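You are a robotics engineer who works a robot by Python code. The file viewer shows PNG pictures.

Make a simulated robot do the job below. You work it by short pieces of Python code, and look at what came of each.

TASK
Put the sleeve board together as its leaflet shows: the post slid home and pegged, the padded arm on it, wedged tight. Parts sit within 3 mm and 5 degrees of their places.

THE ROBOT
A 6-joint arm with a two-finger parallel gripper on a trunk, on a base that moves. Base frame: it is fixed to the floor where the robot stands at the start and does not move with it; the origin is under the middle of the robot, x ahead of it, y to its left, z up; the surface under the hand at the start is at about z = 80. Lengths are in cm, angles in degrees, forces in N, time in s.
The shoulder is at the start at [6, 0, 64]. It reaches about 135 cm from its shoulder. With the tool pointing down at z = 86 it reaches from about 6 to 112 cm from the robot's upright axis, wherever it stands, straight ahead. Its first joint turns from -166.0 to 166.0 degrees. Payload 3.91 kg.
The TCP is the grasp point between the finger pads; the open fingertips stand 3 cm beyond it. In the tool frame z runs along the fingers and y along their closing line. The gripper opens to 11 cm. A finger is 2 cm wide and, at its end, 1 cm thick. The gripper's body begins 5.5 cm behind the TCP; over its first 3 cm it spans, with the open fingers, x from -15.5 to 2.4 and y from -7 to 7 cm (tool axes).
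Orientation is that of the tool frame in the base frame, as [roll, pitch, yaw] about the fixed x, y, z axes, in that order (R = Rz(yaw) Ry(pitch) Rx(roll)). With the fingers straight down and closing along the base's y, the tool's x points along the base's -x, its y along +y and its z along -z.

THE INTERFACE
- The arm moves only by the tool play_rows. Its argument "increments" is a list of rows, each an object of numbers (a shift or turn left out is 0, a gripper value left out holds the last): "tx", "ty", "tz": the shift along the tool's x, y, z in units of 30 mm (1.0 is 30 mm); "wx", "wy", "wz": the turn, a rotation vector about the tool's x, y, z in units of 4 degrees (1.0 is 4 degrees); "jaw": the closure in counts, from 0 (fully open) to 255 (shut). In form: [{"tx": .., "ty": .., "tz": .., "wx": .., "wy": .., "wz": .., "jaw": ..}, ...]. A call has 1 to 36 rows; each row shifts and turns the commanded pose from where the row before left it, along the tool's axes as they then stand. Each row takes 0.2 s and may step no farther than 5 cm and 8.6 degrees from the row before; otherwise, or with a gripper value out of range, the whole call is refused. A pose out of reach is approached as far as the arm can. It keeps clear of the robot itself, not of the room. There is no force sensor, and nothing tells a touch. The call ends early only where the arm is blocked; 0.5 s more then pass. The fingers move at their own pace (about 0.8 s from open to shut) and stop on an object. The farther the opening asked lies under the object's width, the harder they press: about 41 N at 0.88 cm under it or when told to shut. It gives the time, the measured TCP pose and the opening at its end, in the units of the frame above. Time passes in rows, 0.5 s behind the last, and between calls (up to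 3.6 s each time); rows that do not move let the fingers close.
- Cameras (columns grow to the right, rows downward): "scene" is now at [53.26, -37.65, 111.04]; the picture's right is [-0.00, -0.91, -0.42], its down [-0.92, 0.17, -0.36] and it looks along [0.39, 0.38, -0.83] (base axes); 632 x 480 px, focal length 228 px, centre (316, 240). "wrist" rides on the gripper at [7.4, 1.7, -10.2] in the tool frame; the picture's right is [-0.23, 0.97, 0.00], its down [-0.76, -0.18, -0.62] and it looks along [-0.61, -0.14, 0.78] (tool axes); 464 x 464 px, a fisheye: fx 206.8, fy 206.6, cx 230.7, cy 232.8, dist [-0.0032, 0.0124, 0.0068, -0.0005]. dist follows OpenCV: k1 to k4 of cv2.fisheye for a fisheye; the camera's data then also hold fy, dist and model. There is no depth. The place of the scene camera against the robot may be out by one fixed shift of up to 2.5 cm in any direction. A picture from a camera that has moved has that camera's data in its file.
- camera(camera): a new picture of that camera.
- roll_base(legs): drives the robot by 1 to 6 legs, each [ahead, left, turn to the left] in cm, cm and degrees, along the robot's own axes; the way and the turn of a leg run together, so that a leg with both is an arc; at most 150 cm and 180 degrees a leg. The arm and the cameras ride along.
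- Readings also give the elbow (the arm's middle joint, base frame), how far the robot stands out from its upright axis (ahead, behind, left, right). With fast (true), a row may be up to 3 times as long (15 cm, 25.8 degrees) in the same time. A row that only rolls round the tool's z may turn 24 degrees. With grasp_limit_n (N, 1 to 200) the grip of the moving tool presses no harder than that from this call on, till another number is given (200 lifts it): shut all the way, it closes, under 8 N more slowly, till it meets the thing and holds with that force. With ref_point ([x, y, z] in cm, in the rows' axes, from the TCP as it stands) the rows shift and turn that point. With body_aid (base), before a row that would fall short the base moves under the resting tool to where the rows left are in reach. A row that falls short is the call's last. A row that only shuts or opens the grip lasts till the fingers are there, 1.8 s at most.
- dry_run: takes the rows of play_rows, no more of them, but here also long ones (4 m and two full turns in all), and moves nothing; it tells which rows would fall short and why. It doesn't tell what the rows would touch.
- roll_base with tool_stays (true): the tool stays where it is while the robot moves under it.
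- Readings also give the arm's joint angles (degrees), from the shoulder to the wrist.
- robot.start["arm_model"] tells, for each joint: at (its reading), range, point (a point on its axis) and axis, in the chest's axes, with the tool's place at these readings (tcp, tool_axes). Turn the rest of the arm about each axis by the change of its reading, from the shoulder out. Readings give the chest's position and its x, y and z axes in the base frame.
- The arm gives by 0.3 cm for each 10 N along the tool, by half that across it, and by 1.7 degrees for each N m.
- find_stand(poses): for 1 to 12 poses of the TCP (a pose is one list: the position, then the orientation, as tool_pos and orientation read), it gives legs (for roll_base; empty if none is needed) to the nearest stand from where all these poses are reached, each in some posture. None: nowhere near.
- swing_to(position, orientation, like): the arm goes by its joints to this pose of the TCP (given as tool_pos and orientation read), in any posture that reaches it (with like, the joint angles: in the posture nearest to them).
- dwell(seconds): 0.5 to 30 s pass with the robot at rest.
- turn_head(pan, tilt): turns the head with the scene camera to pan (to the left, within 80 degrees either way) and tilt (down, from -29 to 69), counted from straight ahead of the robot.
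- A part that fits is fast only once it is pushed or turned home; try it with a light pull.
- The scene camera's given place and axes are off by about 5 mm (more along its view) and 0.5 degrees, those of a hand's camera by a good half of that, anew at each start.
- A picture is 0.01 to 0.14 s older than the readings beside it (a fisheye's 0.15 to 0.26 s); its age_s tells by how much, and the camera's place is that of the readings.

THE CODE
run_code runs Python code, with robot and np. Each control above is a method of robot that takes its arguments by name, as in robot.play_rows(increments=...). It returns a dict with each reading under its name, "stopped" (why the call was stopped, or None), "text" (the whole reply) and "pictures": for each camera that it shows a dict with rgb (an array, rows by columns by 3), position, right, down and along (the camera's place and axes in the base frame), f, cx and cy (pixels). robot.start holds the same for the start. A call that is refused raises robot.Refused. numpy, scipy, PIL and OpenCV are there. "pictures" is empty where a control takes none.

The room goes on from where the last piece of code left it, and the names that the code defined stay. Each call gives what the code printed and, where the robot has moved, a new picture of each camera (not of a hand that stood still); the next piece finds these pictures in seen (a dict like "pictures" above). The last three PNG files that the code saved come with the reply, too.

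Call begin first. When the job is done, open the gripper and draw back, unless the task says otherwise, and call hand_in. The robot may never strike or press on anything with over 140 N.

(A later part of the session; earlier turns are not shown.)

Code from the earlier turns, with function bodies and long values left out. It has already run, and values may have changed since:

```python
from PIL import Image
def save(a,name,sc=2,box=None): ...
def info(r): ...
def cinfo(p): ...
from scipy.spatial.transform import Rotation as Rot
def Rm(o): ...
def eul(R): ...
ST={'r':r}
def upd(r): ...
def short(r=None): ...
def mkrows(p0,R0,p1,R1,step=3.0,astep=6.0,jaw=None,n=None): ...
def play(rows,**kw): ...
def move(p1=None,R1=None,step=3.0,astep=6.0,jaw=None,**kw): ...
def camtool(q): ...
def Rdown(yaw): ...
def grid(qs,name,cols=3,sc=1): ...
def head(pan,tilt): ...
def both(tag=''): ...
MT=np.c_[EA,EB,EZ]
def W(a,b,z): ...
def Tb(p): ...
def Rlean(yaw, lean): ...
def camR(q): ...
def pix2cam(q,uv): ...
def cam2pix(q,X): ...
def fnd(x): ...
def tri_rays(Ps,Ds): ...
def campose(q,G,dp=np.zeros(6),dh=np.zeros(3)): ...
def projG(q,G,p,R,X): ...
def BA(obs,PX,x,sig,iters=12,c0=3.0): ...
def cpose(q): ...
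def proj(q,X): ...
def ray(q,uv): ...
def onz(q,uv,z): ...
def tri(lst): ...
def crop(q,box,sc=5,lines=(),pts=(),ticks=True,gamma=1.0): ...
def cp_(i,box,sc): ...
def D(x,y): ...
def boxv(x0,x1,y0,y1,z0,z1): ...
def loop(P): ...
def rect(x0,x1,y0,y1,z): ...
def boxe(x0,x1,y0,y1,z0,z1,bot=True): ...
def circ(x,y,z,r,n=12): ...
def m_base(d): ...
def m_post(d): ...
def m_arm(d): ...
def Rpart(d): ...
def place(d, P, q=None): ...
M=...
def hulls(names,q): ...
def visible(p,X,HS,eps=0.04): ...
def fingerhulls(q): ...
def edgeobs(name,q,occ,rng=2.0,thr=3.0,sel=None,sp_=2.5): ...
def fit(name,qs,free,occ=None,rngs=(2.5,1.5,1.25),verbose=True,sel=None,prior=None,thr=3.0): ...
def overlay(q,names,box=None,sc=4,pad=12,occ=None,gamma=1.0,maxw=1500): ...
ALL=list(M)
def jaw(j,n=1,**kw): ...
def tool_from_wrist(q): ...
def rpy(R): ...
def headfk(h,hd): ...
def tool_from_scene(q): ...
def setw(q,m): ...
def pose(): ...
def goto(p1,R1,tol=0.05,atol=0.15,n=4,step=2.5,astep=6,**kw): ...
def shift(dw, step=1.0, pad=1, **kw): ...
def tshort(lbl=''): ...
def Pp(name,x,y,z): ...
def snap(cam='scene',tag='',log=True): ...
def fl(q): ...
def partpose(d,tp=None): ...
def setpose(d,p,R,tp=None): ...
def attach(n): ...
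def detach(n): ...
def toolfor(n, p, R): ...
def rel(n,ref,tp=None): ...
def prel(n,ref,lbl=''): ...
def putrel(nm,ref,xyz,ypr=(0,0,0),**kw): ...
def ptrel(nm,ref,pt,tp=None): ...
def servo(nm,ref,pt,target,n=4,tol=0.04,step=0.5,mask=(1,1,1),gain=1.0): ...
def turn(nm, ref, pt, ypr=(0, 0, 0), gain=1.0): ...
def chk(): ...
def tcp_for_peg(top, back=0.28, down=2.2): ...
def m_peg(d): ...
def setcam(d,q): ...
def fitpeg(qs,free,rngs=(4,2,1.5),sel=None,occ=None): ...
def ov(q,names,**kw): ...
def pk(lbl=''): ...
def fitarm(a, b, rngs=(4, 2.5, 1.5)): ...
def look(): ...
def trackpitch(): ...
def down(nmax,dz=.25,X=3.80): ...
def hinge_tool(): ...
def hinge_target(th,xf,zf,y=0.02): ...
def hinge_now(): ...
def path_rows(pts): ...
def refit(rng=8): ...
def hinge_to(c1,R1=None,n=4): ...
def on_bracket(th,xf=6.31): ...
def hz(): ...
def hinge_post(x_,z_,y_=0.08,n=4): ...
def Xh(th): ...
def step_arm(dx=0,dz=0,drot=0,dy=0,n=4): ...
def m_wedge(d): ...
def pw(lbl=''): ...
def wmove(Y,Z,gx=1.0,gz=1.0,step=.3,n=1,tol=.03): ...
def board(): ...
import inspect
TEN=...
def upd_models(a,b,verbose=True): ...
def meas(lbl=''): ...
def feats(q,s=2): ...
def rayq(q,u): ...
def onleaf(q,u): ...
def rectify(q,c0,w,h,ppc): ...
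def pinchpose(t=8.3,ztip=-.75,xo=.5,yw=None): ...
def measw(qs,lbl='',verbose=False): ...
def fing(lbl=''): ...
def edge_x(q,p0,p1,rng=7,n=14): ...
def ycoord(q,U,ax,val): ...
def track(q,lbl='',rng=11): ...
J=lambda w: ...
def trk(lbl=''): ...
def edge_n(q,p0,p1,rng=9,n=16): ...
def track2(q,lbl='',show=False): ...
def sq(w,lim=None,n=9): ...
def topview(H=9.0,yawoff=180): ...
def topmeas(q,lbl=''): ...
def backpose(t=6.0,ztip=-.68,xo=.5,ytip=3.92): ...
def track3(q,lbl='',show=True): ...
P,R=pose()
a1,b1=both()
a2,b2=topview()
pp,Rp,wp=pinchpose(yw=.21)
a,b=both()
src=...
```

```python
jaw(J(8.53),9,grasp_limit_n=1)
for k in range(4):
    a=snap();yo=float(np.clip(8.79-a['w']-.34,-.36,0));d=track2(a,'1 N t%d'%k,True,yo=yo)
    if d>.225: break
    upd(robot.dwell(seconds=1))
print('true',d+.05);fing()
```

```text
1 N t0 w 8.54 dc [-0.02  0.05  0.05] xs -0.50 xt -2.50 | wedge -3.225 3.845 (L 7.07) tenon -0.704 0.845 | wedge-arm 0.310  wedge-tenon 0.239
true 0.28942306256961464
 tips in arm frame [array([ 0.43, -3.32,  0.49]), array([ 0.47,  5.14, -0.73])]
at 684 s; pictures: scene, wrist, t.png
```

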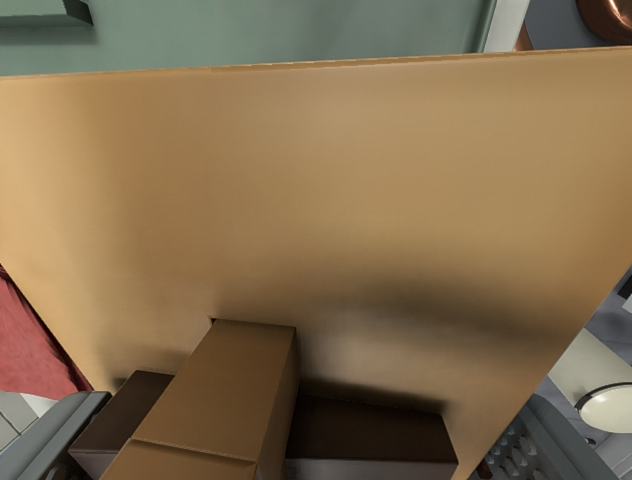

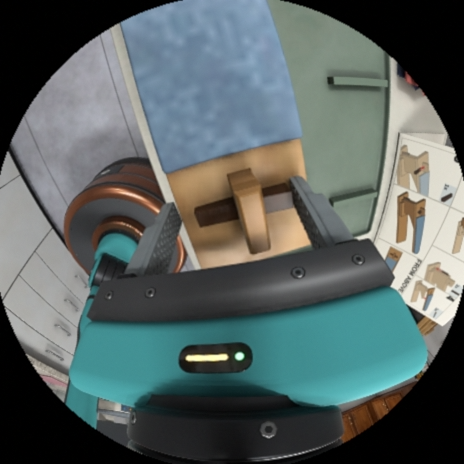

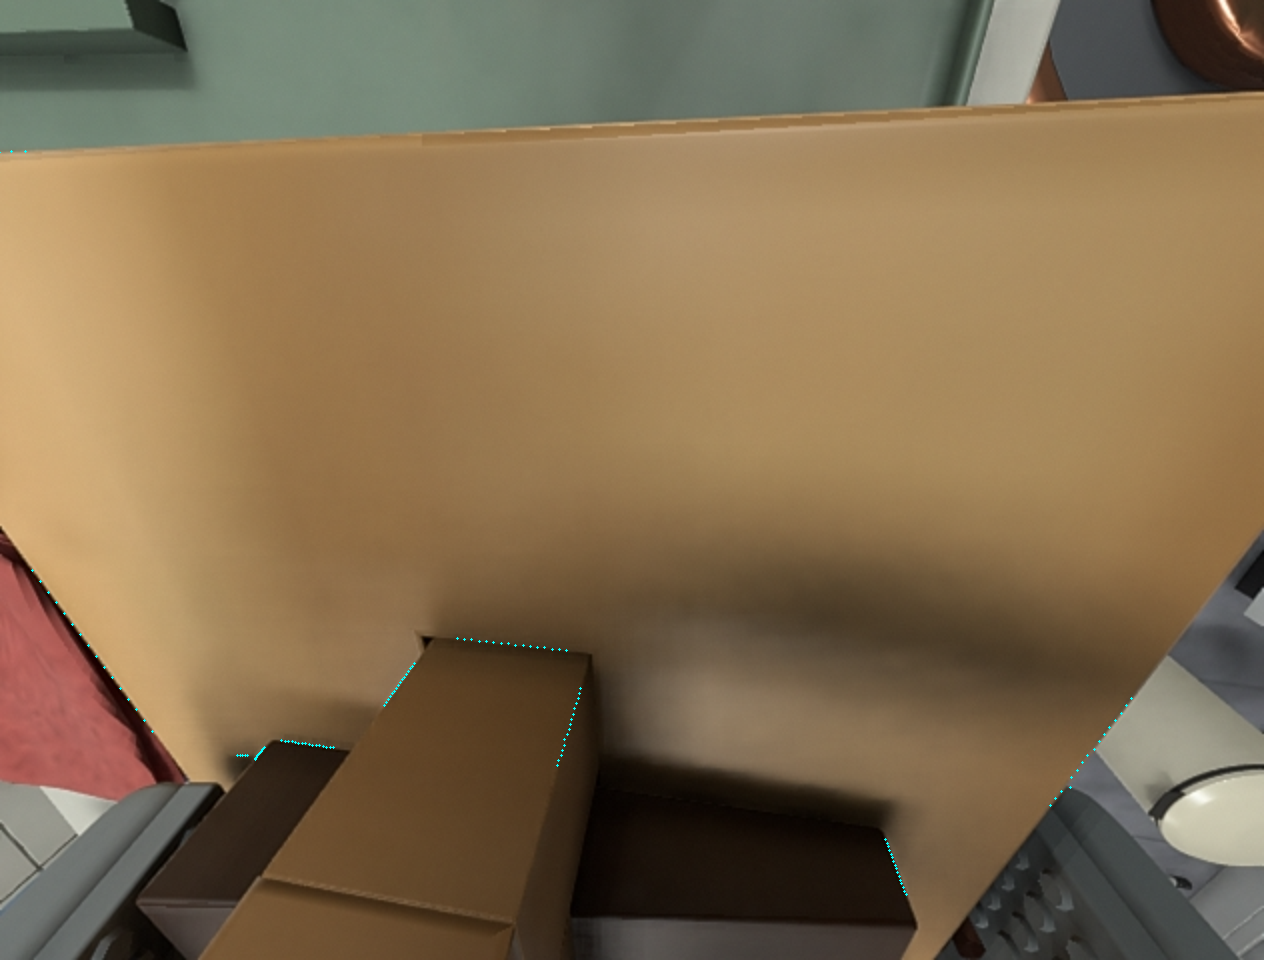

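```python
jaw(J(9.4),4,grasp_limit_n=200);a,b=both();track2(a,'open',False,yo=0)
jaw(0,3)
P,R=pose();goto(P-7*R[:,2],R,n=1,step=1.5)
a1,b1=both();head(0,0);a2,b2=topview()
M['wedge']['b']+=.28
fit('arm',[a1,b1,a2,b2],['a','b','yaw'],ALL,rngs=(4,2.5,1.5));topmeas(a2)
shift([0,0,7],step=2.5)
goto(W(18,-52,112),Rdown(-131.5),n=1,step=3)
goto(W(12,-52,110),Rdown(-41),n=1,step=3)
goto(W(9,-51.5,108),Rdown(48),n=1,step=3)
head(0,-28)
goto(W(9,-51.5,100),Rlean(48,38),n=1,step=3)
a,b=both();print(np.round(Tb(cpose(a)[0]),2),np.round(MT.T@cpose(a)[1][:,2],2),ST['r']['joint angles'])
```

```text
open w 9.43 dc [-0.01  0.05  0.04] xs -0.50 xt -2.49 | wedge -3.223 3.845 (L 7.07) tenon -0.701 0.846 | wedge-arm 0.311  wedge-tenon 0.239
arm n 297 med 0.446 a=38.76(0.01) b=-49.77(0.00) yaw=3.00(0.03)
 cam [0.02 0.09 9.1 ] wedge ends -3.103 3.811 (L 6.913) widths 1.381 1.367 x 0.079 | tenon -0.771 0.829 (w 1.601) arm c -0.005 | body centre - tenon 0.292, - arm 0.326
[ 19.02 -50.89 111.72] [ 0.91  0.04 -0.41] [54.4, -10.5, 0.0, 112.4, 37.1, 87.9, -107.3]
at 711 s; pictures: scene, wrist
```

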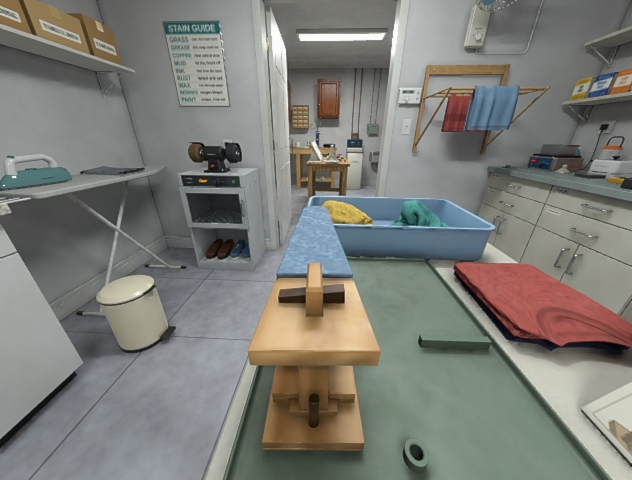

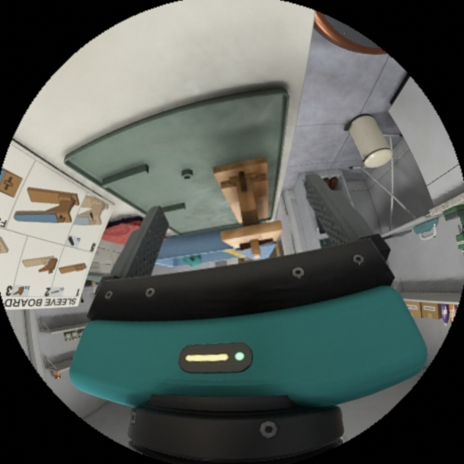

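```python
goto(W(10,-51.4,87),Rlean(48,38),n=2,step=2.5,tol=.15)
ar,br=both();print(np.round(Tb(cpose(ar)[0]),2))
M['peg'].update(a=34.3,b=-50.05)
fit('base',[ar,br],['a','b','yaw','roll'],ALL,rngs=(3,2,1.25),prior=dict(yaw=.3,roll=.3))
fit('post',[ar,br],['a','b','roll'],ALL,rngs=(3,2,1.25))
fit('arm',[ar,br],['b','roll'],ALL,rngs=(3,2,1.25))
prel('post','base');prel('arm','base');prel('arm','post');print('tenon in base',np.round(ptrel('post','base',(3.79,0,14.3))[0],3))
Image.fromarray(ov(ar,ALL,box=(200,100,440,460),sc=4)).save('o1.png')
Image.fromarray(crop(ar,(240,300,390,440),sc=9,gamma=.7)).save('o2.png')
```

```text
[ 19.99 -50.89  98.66]
base n 276 med 0.117 a=32.25(0.01) b=-50.14(0.01) yaw=2.89(0.06) roll=-0.12(0.11)
post n 122 med 0.174 a=34.76(0.02) b=-50.01(0.01) roll=-0.03(0.07)
arm n 130 med 0.39 b=-49.83(0.01) roll=-0.00(0.15)
 post in base [2.51 0.   0.13] [ 0.09  0.69 -0.03] w 10.97 
 arm in base [ 6.51 -0.05 13.77] [0.12 0.36 0.12] w 10.97 
 arm in post [ 3.84 -0.03 13.69] [ 0.02 -0.33  0.15] w 10.97 
tenon in base [ 6.472 -0.022 14.379]
at 713 s; pictures: scene, wrist, o1.png, o2.png
```

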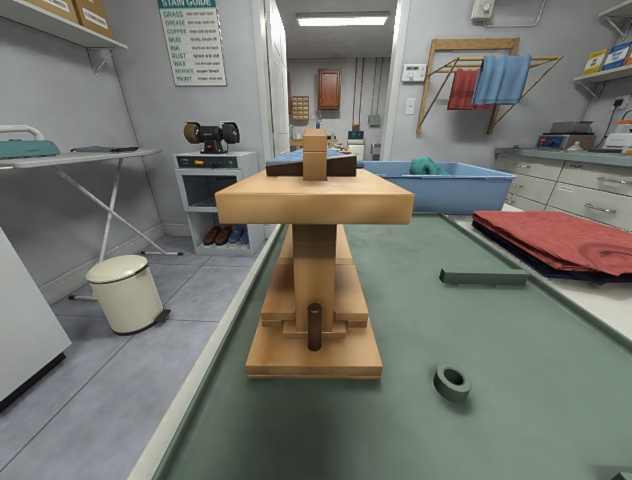

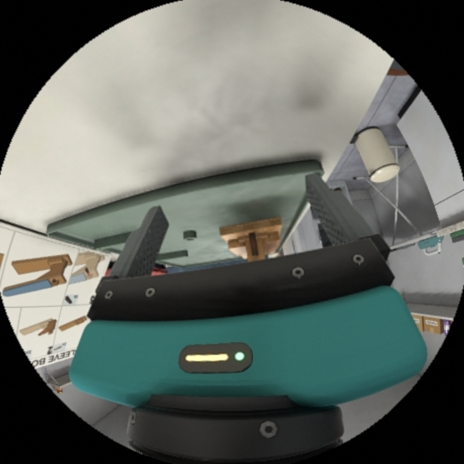

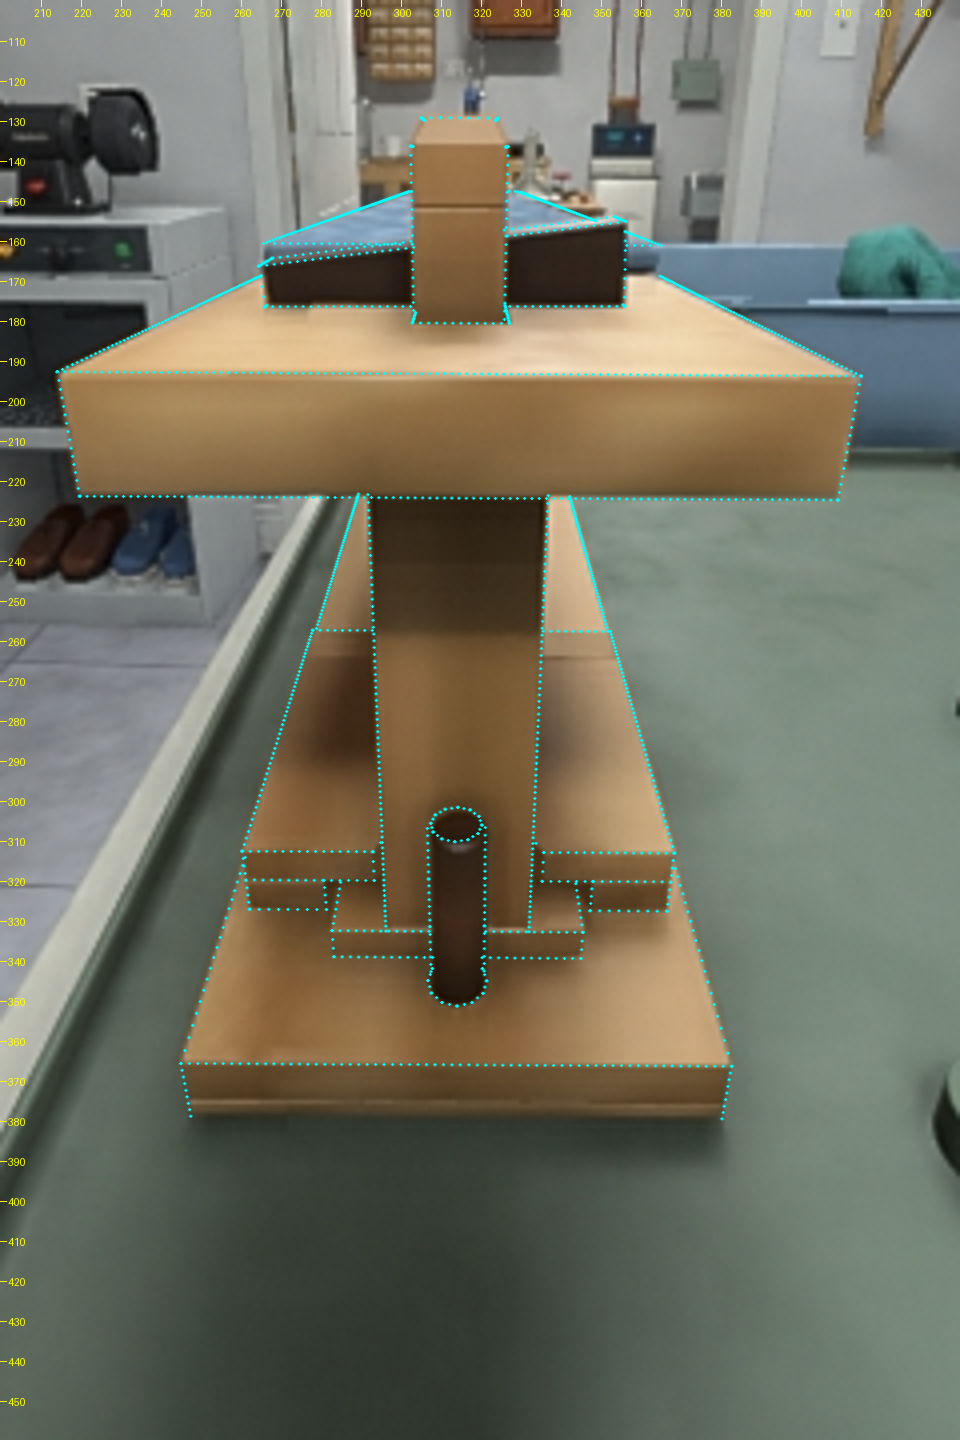

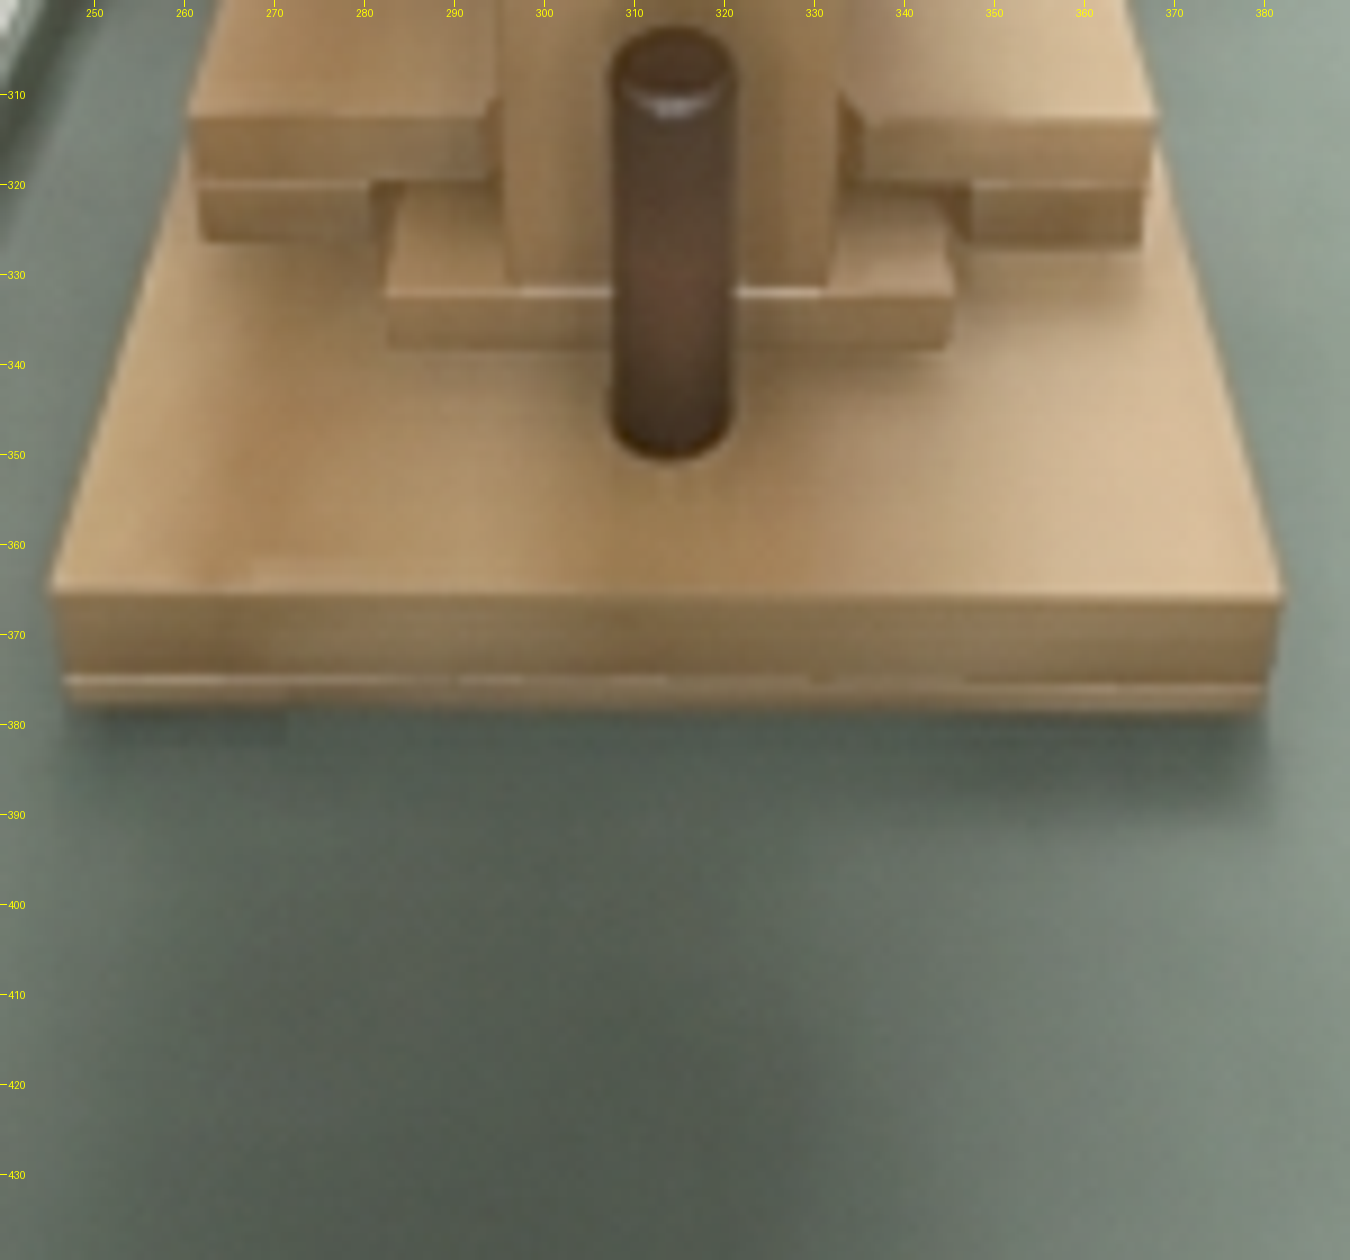

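```python
goto(W(9,-51.5,101),Rlean(48,38),n=1,step=3)
goto(W(9,-51.5,110),Rdown(48),n=1,step=3)
head(0,27)
goto(W(14,-52,111),Rdown(-42),n=1,step=3)
M['arm'].update(a=38.76,b=-49.79,roll=.03);M['post'].update(a=34.84,b=-49.99,roll=.05);M['base']['roll']=0.
fit('wedge',[a1,b1,a2,b2],['a','b','yaw'],ALL,rngs=(3,2,1.5))
def wgrip(dz=0):
    pw_,Rw=partpose(M['wedge']);Rt=Rdown(45+M['wedge']['yaw']-180)
    return pw_+Rw@np.array([-2.55,0,0])+np.array([0,0,3.33+dz]),Rt
pg,Rg=wgrip();print(np.round(Tb(pg),2),np.round(rpy(Rg),1))
jaw(190,3)
goto(pg+[0,0,11],Rg,n=1,step=3)
goto(pg+[0,0,5],Rg,n=3,step=2)
a,b=both()
fit('arm',[a,b],['a','b','yaw'],ALL);fit('post',[a,b],['a','b'],ALL,sel=TEN);fit('wedge',[a,b],['a','b','yaw'],ALL);prel('wedge','post')
Image.fromarray(ov(a,['wedge','post','arm'],box=(150,200,480,480),sc=4)).save('o1.png')
```

```text
wedge n 213 med 0.416 a=38.84(0.00) b=-49.47(0.00) yaw=93.06(0.11)
[ 38.98 -52.02  99.07] [  0.    0.  -86.9]
arm n 169 med 0.284 a=38.73(0.01) b=-49.77(0.00) yaw=3.24(0.05)
post n 133 med 0.226 a=34.81(0.00) b=-49.95(0.01)
wedge n 129 med 0.28 a=38.81(0.01) b=-49.48(0.01) yaw=92.59(0.21)
 wedge in post [ 3.86  0.29 13.68] [-0.25  0.36 89.74] w 2.8
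at 728 s; pictures: scene, wrist, o1.png
```

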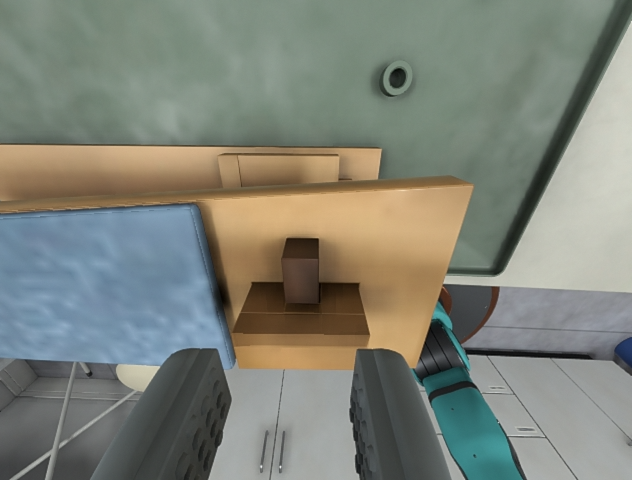

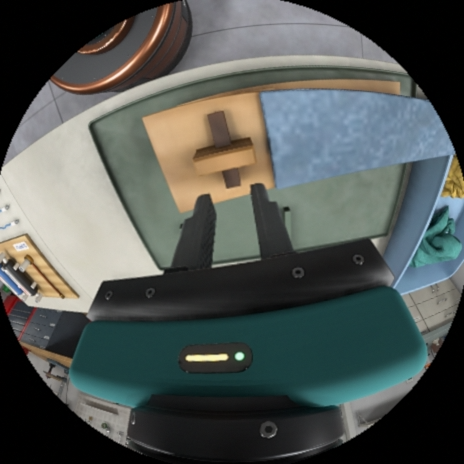

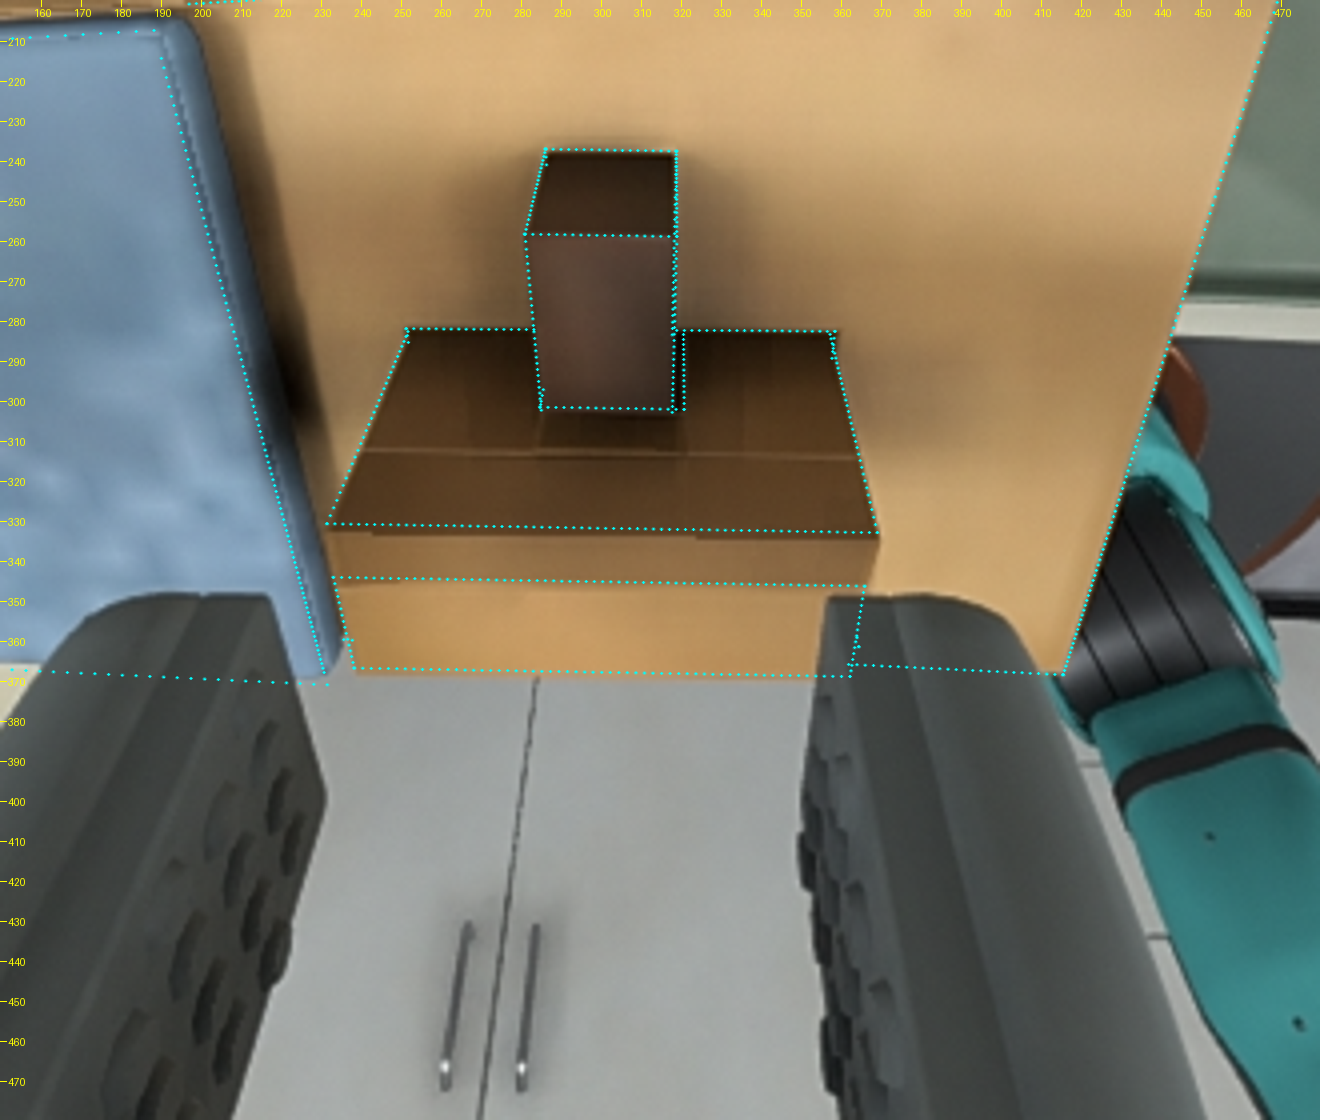

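```python
M['wedge']['yaw']=92.95
pg,Rg=wgrip();pg=pg-0.03*partpose(M['arm'])[1][:,0]
goto(pg+[0,0,2],Rg,n=2,step=1.2);goto(pg,Rg,n=3,step=.7)
a,b=both()
fit('wedge',[a,b],['a','b'],ALL);P,R=pose();pw_,Rw=partpose(M['wedge']);print('TCP in wedge',np.round(Rw.T@(P-pw_),2))
Image.fromarray(ov(a,['wedge','post','arm'],box=(150,260,450,480),sc=4.5)).save('o1.png')
```

```text
wedge n 127 med 0.215 a=38.79(0.00) b=-49.47(0.00)
TCP in wedge [-2.55 -0.    3.36]
at 733 s; pictures: scene, wrist, o1.png
```

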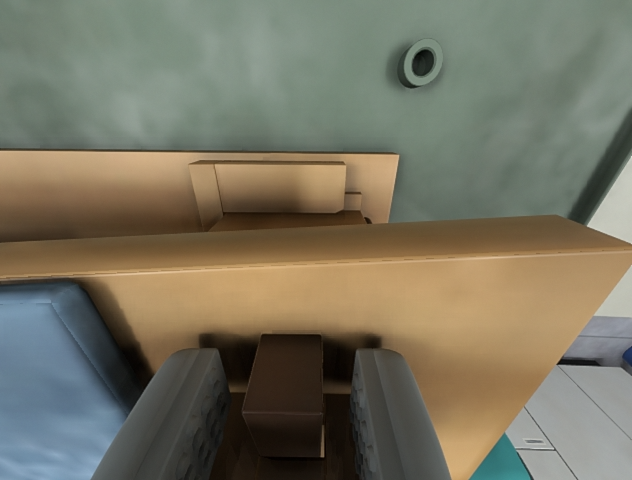

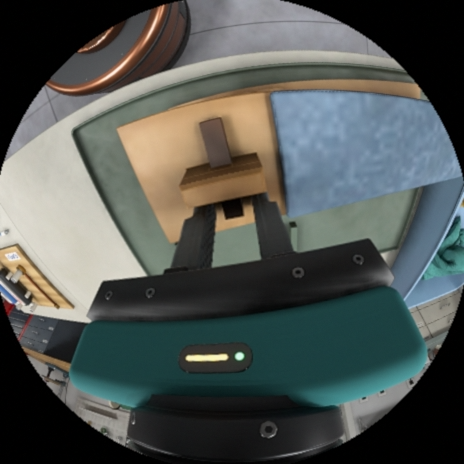

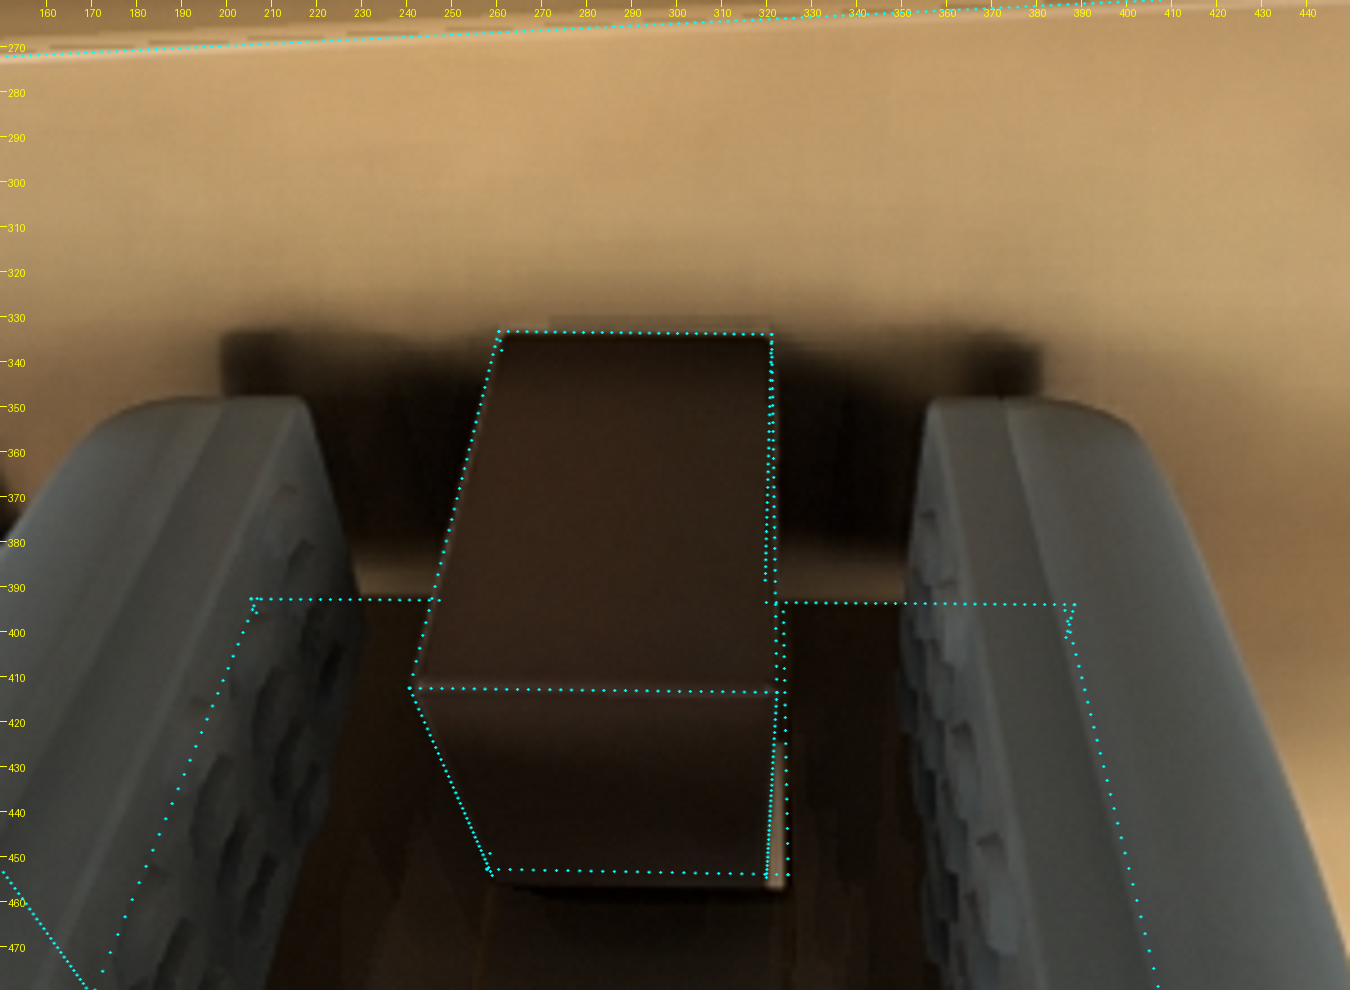

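```python
jaw(255,8,grasp_limit_n=5);print(ST['r']['width']);jaw(255,4,grasp_limit_n=30);print(ST['r']['width'])
a,b=both();fit('wedge',[a,b],['a','b','yaw'],ALL,prior=dict(yaw=.3));attach('wedge');print({k:round(v,2) for k,v in M['wedge'].items() if k in('a','b','z','yaw','roll','pitch')})
def meas2(lbl=''):
    a=snap();b=snap('wrist');upd_models(a,b,False)
    fit('post',[a,b],['a','b','yaw'],ALL,sel=TEN,verbose=False,rngs=(2,1.25),prior=dict(yaw=.05))
    tp=pose();c,o=ptrel('wedge','post',(0,0,0),tp);c2,o2=ptrel('wedge','arm',(0,0,0),tp);T=Tb(tp[0]);tb=ptrel('post','base',(3.79,0,14.3))[0]
    print(lbl,'hand b %.3f | wedge-tenon x %.3f y %.3f | wedge-arm y %.3f z %.3f yaw %.2f | tenon in base %.3f | arm b %.3f yaw %.2f | base b %.3f yaw %.2f'%(T[1],c[0]-M['post']['hx'],c[1],c2[1],c2[2],o2[2]-90,tb[1],M['arm']['b'],M['arm']['yaw'],M['base']['b'],M['base']['yaw']))
    return a,b,c,o2[2]-90
a,b,c,ps=meas2('gripped');dY=partpose(M['arm'])[1][:,1]
for k in range(3):
    shift(-0.06*dY,step=.06,pad=3);a,b,c,ps=meas2('pull %d'%k)
Image.fromarray(crop(a,(200,370,380,480),sc=7,gamma=.6)).save('c1.png')
```

```text
1.32
1.28
wedge n 83 med 0.266 a=38.83(0.01) b=-49.46(0.00) yaw=92.58(0.19)
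{'a': -2.53, 'b': 0.04, 'z': -3.34, 'roll': 0.18, 'pitch': 0.48, 'yaw': 179.78}
gripped hand b -52.000 | wedge-tenon x 0.060 y 0.322 | wedge-arm y 0.303 z -0.014 yaw -0.58 | tenon in base -0.011 | arm b -49.767 yaw 3.16 | base b -50.095 yaw 2.82
pull 0 hand b -52.034 | wedge-tenon x 0.058 y 0.319 | wedge-arm y 0.306 z -0.020 yaw -0.58 | tenon in base -0.033 | arm b -49.796 yaw 3.14 | base b -50.097 yaw 2.82
pull 1 hand b -52.055 | wedge-tenon x 0.061 y 0.308 | wedge-arm y 0.286 z -0.011 yaw -0.66 | tenon in base -0.042 | arm b -49.800 yaw 3.21 | base b -50.101 yaw 2.84
pull 2 hand b -52.175 | wedge-tenon x 0.057 y 0.190 | wedge-arm y 0.175 z -0.013 yaw -0.79 | tenon in base -0.032 | arm b -49.809 yaw 3.27 | base b -50.116 yaw 2.85
at 740 s; pictures: scene, wrist, c1.png
```

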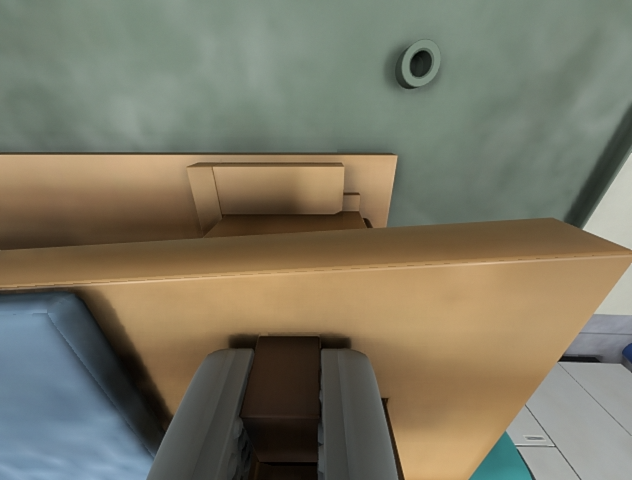

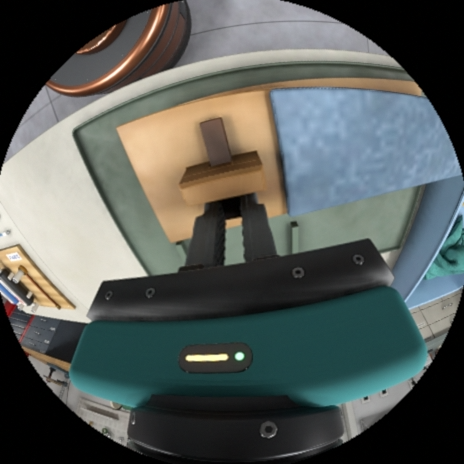

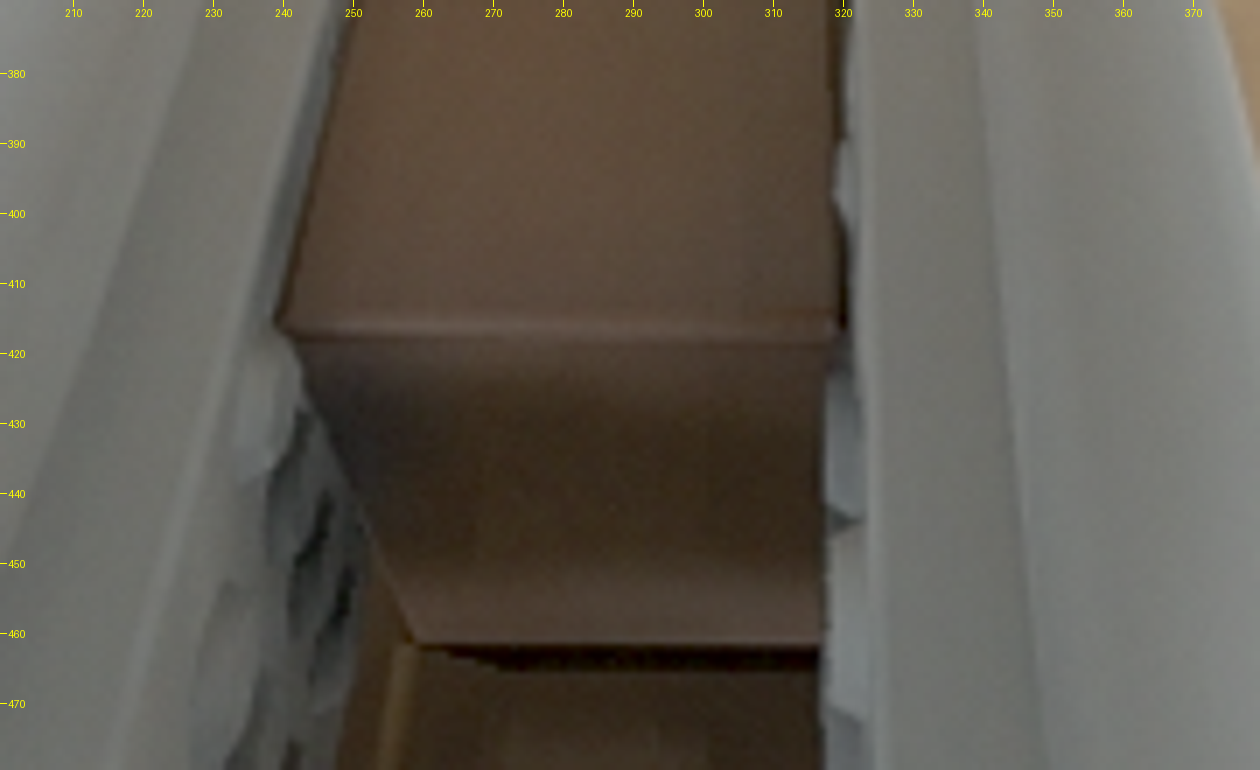

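```python
def cant(dpsi,dx=0.,dy=0.,dz=0.):
    P,R=pose();pc=Pp('post',M['post']['hx'],0,14.3) if False else partpose(M['post'])[0]+partpose(M['post'])[1]@np.array([M['post']['hx'],0,14.3])
    Q=Rot.from_euler('z',dpsi,degrees=True).as_matrix();Ra=partpose(M['arm'])[1]
    P1=pc+Q@(P-pc)+Ra@np.array([dx,dy,dz]);play(mkrows(P,R,P1,Q@R,n=4)+[{}]*3)
cant(-1.5,dx=-.04);a,b,c,ps=meas2('cant1')
cant(-3.6-ps if ps<-1.5 else -1.5,dx=-(c[0]-M['post']['hx']));a,b,c,ps=meas2('cant2')
print(np.round(rpy(pose()[1]),2))
Image.fromarray(crop(a,(200,370,380,480),sc=7,gamma=.6)).save('c1.png')
Image.fromarray(ov(b,['wedge','post','arm'],box=(160,100,290,230),sc=8,gamma=.7)).save('c2.png')
```

```text
cant1 hand b -52.170 | wedge-tenon x 0.043 y 0.196 | wedge-arm y 0.184 z -0.010 yaw -1.86 | tenon in base -0.031 | arm b -49.809 yaw 3.22 | base b -50.111 yaw 2.83
cant2 hand b -52.154 | wedge-tenon x -0.006 y 0.187 | wedge-arm y 0.172 z -0.004 yaw -3.47 | tenon in base -0.002 | arm b -49.780 yaw 2.99 | base b -50.114 yaw 2.83
[ -0.05   0.24 -90.26]
at 743 s; pictures: scene, wrist, c1.png, c2.png
```

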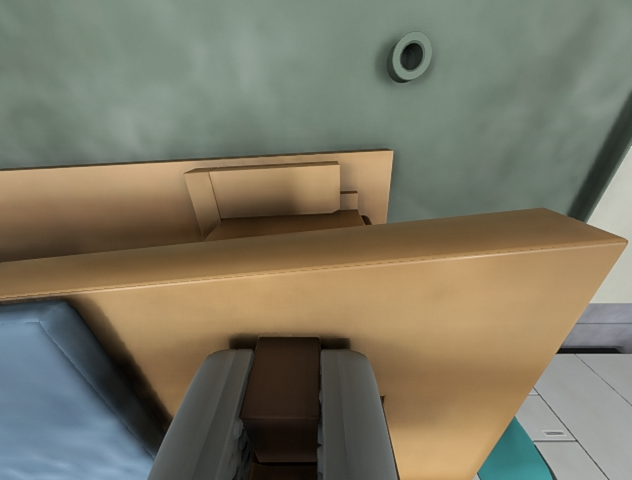

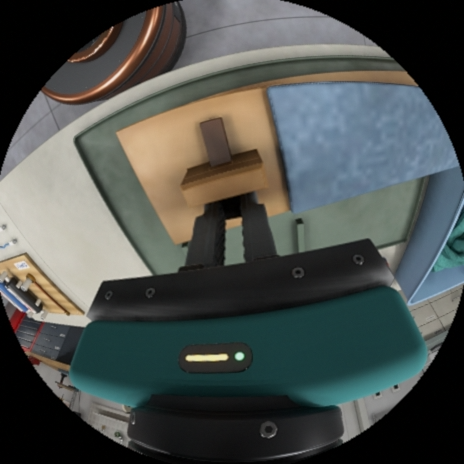

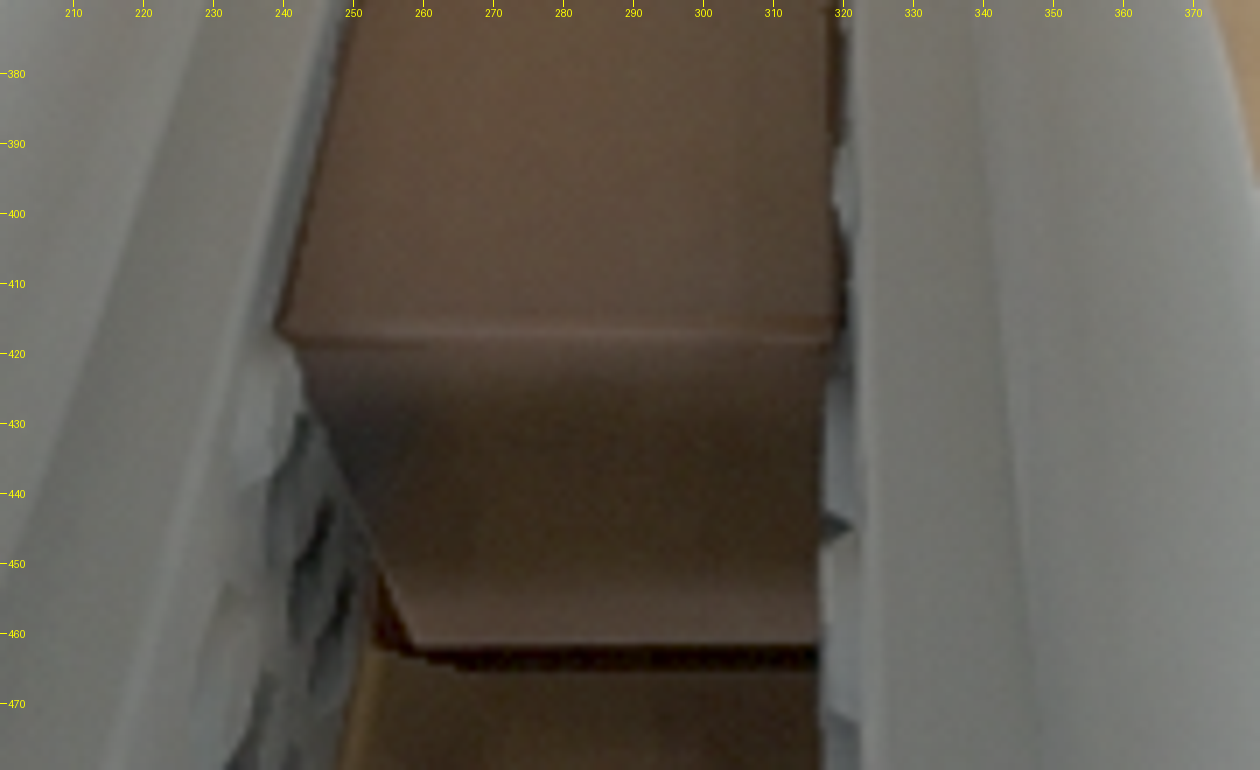

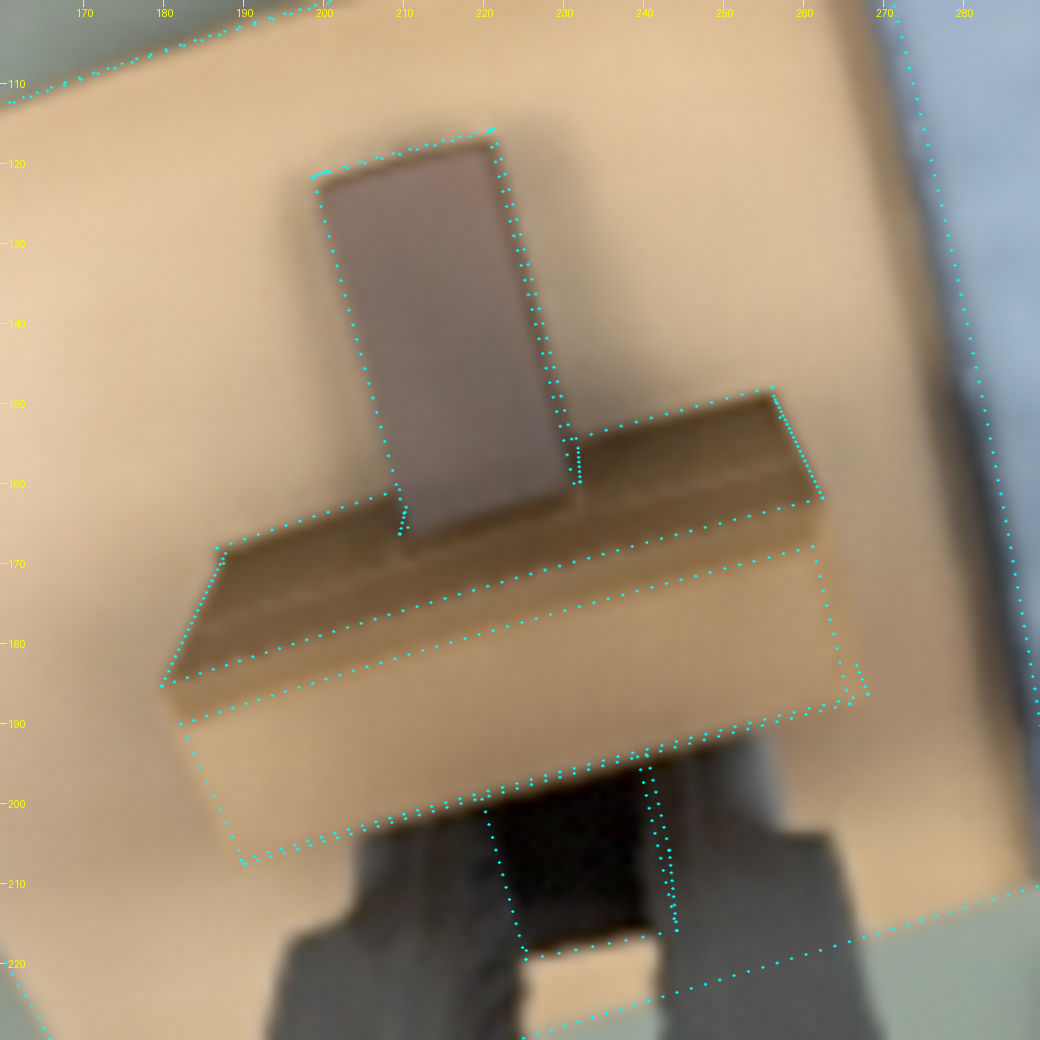

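```python
dW=partpose(M['wedge'],pose())[1][:,0];dW[2]=0
for k in range(6):
    shift(0.045*dW,step=.05,pad=3);a,b,c,ps=meas2('push %d'%k)
    if c[1]>.295 or M['base']['b']>-50.03: break
```

```text
push 0 hand b -52.147 | wedge-tenon x -0.009 y 0.186 | wedge-arm y 0.171 z -0.004 yaw -3.41 | tenon in base 0.001 | arm b -49.771 yaw 2.92 | base b -50.109 yaw 2.83
push 1 hand b -52.154 | wedge-tenon x -0.010 y 0.182 | wedge-arm y 0.168 z -0.005 yaw -3.37 | tenon in base 0.003 | arm b -49.776 yaw 2.91 | base b -50.113 yaw 2.83
push 2 hand b -52.107 | wedge-tenon x -0.003 y 0.205 | wedge-arm y 0.201 z -0.007 yaw -3.25 | tenon in base 0.021 | arm b -49.766 yaw 2.88 | base b -50.113 yaw 2.84
push 3 hand b -52.085 | wedge-tenon x 0.009 y 0.236 | wedge-arm y 0.218 z -0.003 yaw -3.23 | tenon in base 0.007 | arm b -49.761 yaw 2.89 | base b -50.103 yaw 2.80
push 4 hand b -52.070 | wedge-tenon x 0.021 y 0.248 | wedge-arm y 0.234 z -0.011 yaw -3.24 | tenon in base 0.010 | arm b -49.762 yaw 2.88 | base b -50.106 yaw 2.83
push 5 hand b -52.022 | wedge-tenon x 0.033 y 0.275 | wedge-arm y 0.264 z -0.008 yaw -3.22 | tenon in base 0.022 | arm b -49.749 yaw 2.88 | base b -50.102 yaw 2.84
at 749 s; pictures: scene, wrist
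```

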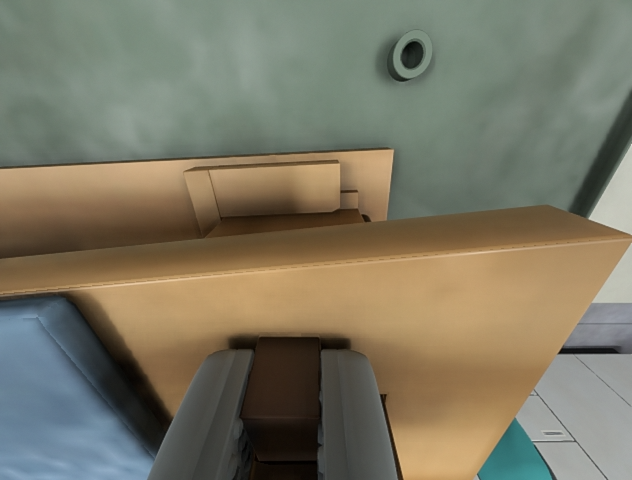

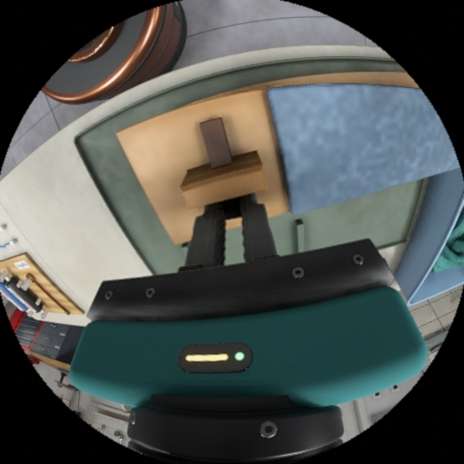

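```python
aX=partpose(M['arm'])[1][:,0]
for k in range(5):
    shift(0.04*dW-np.clip(c[0]-M['post']['hx'],-.02,.02)*aX,step=.05,pad=3);a,b,c,ps=meas2('push %d'%k)
    if c[1]>.298 or M['base']['b']>-50.06: break
```

```text
push 0 hand b -51.952 | wedge-tenon x 0.033 y 0.292 | wedge-arm y 0.325 z -0.010 yaw -3.42 | tenon in base 0.025 | arm b -49.739 yaw 3.01 | base b -50.040 yaw 2.74
at 750 s; pictures: scene, wrist
```

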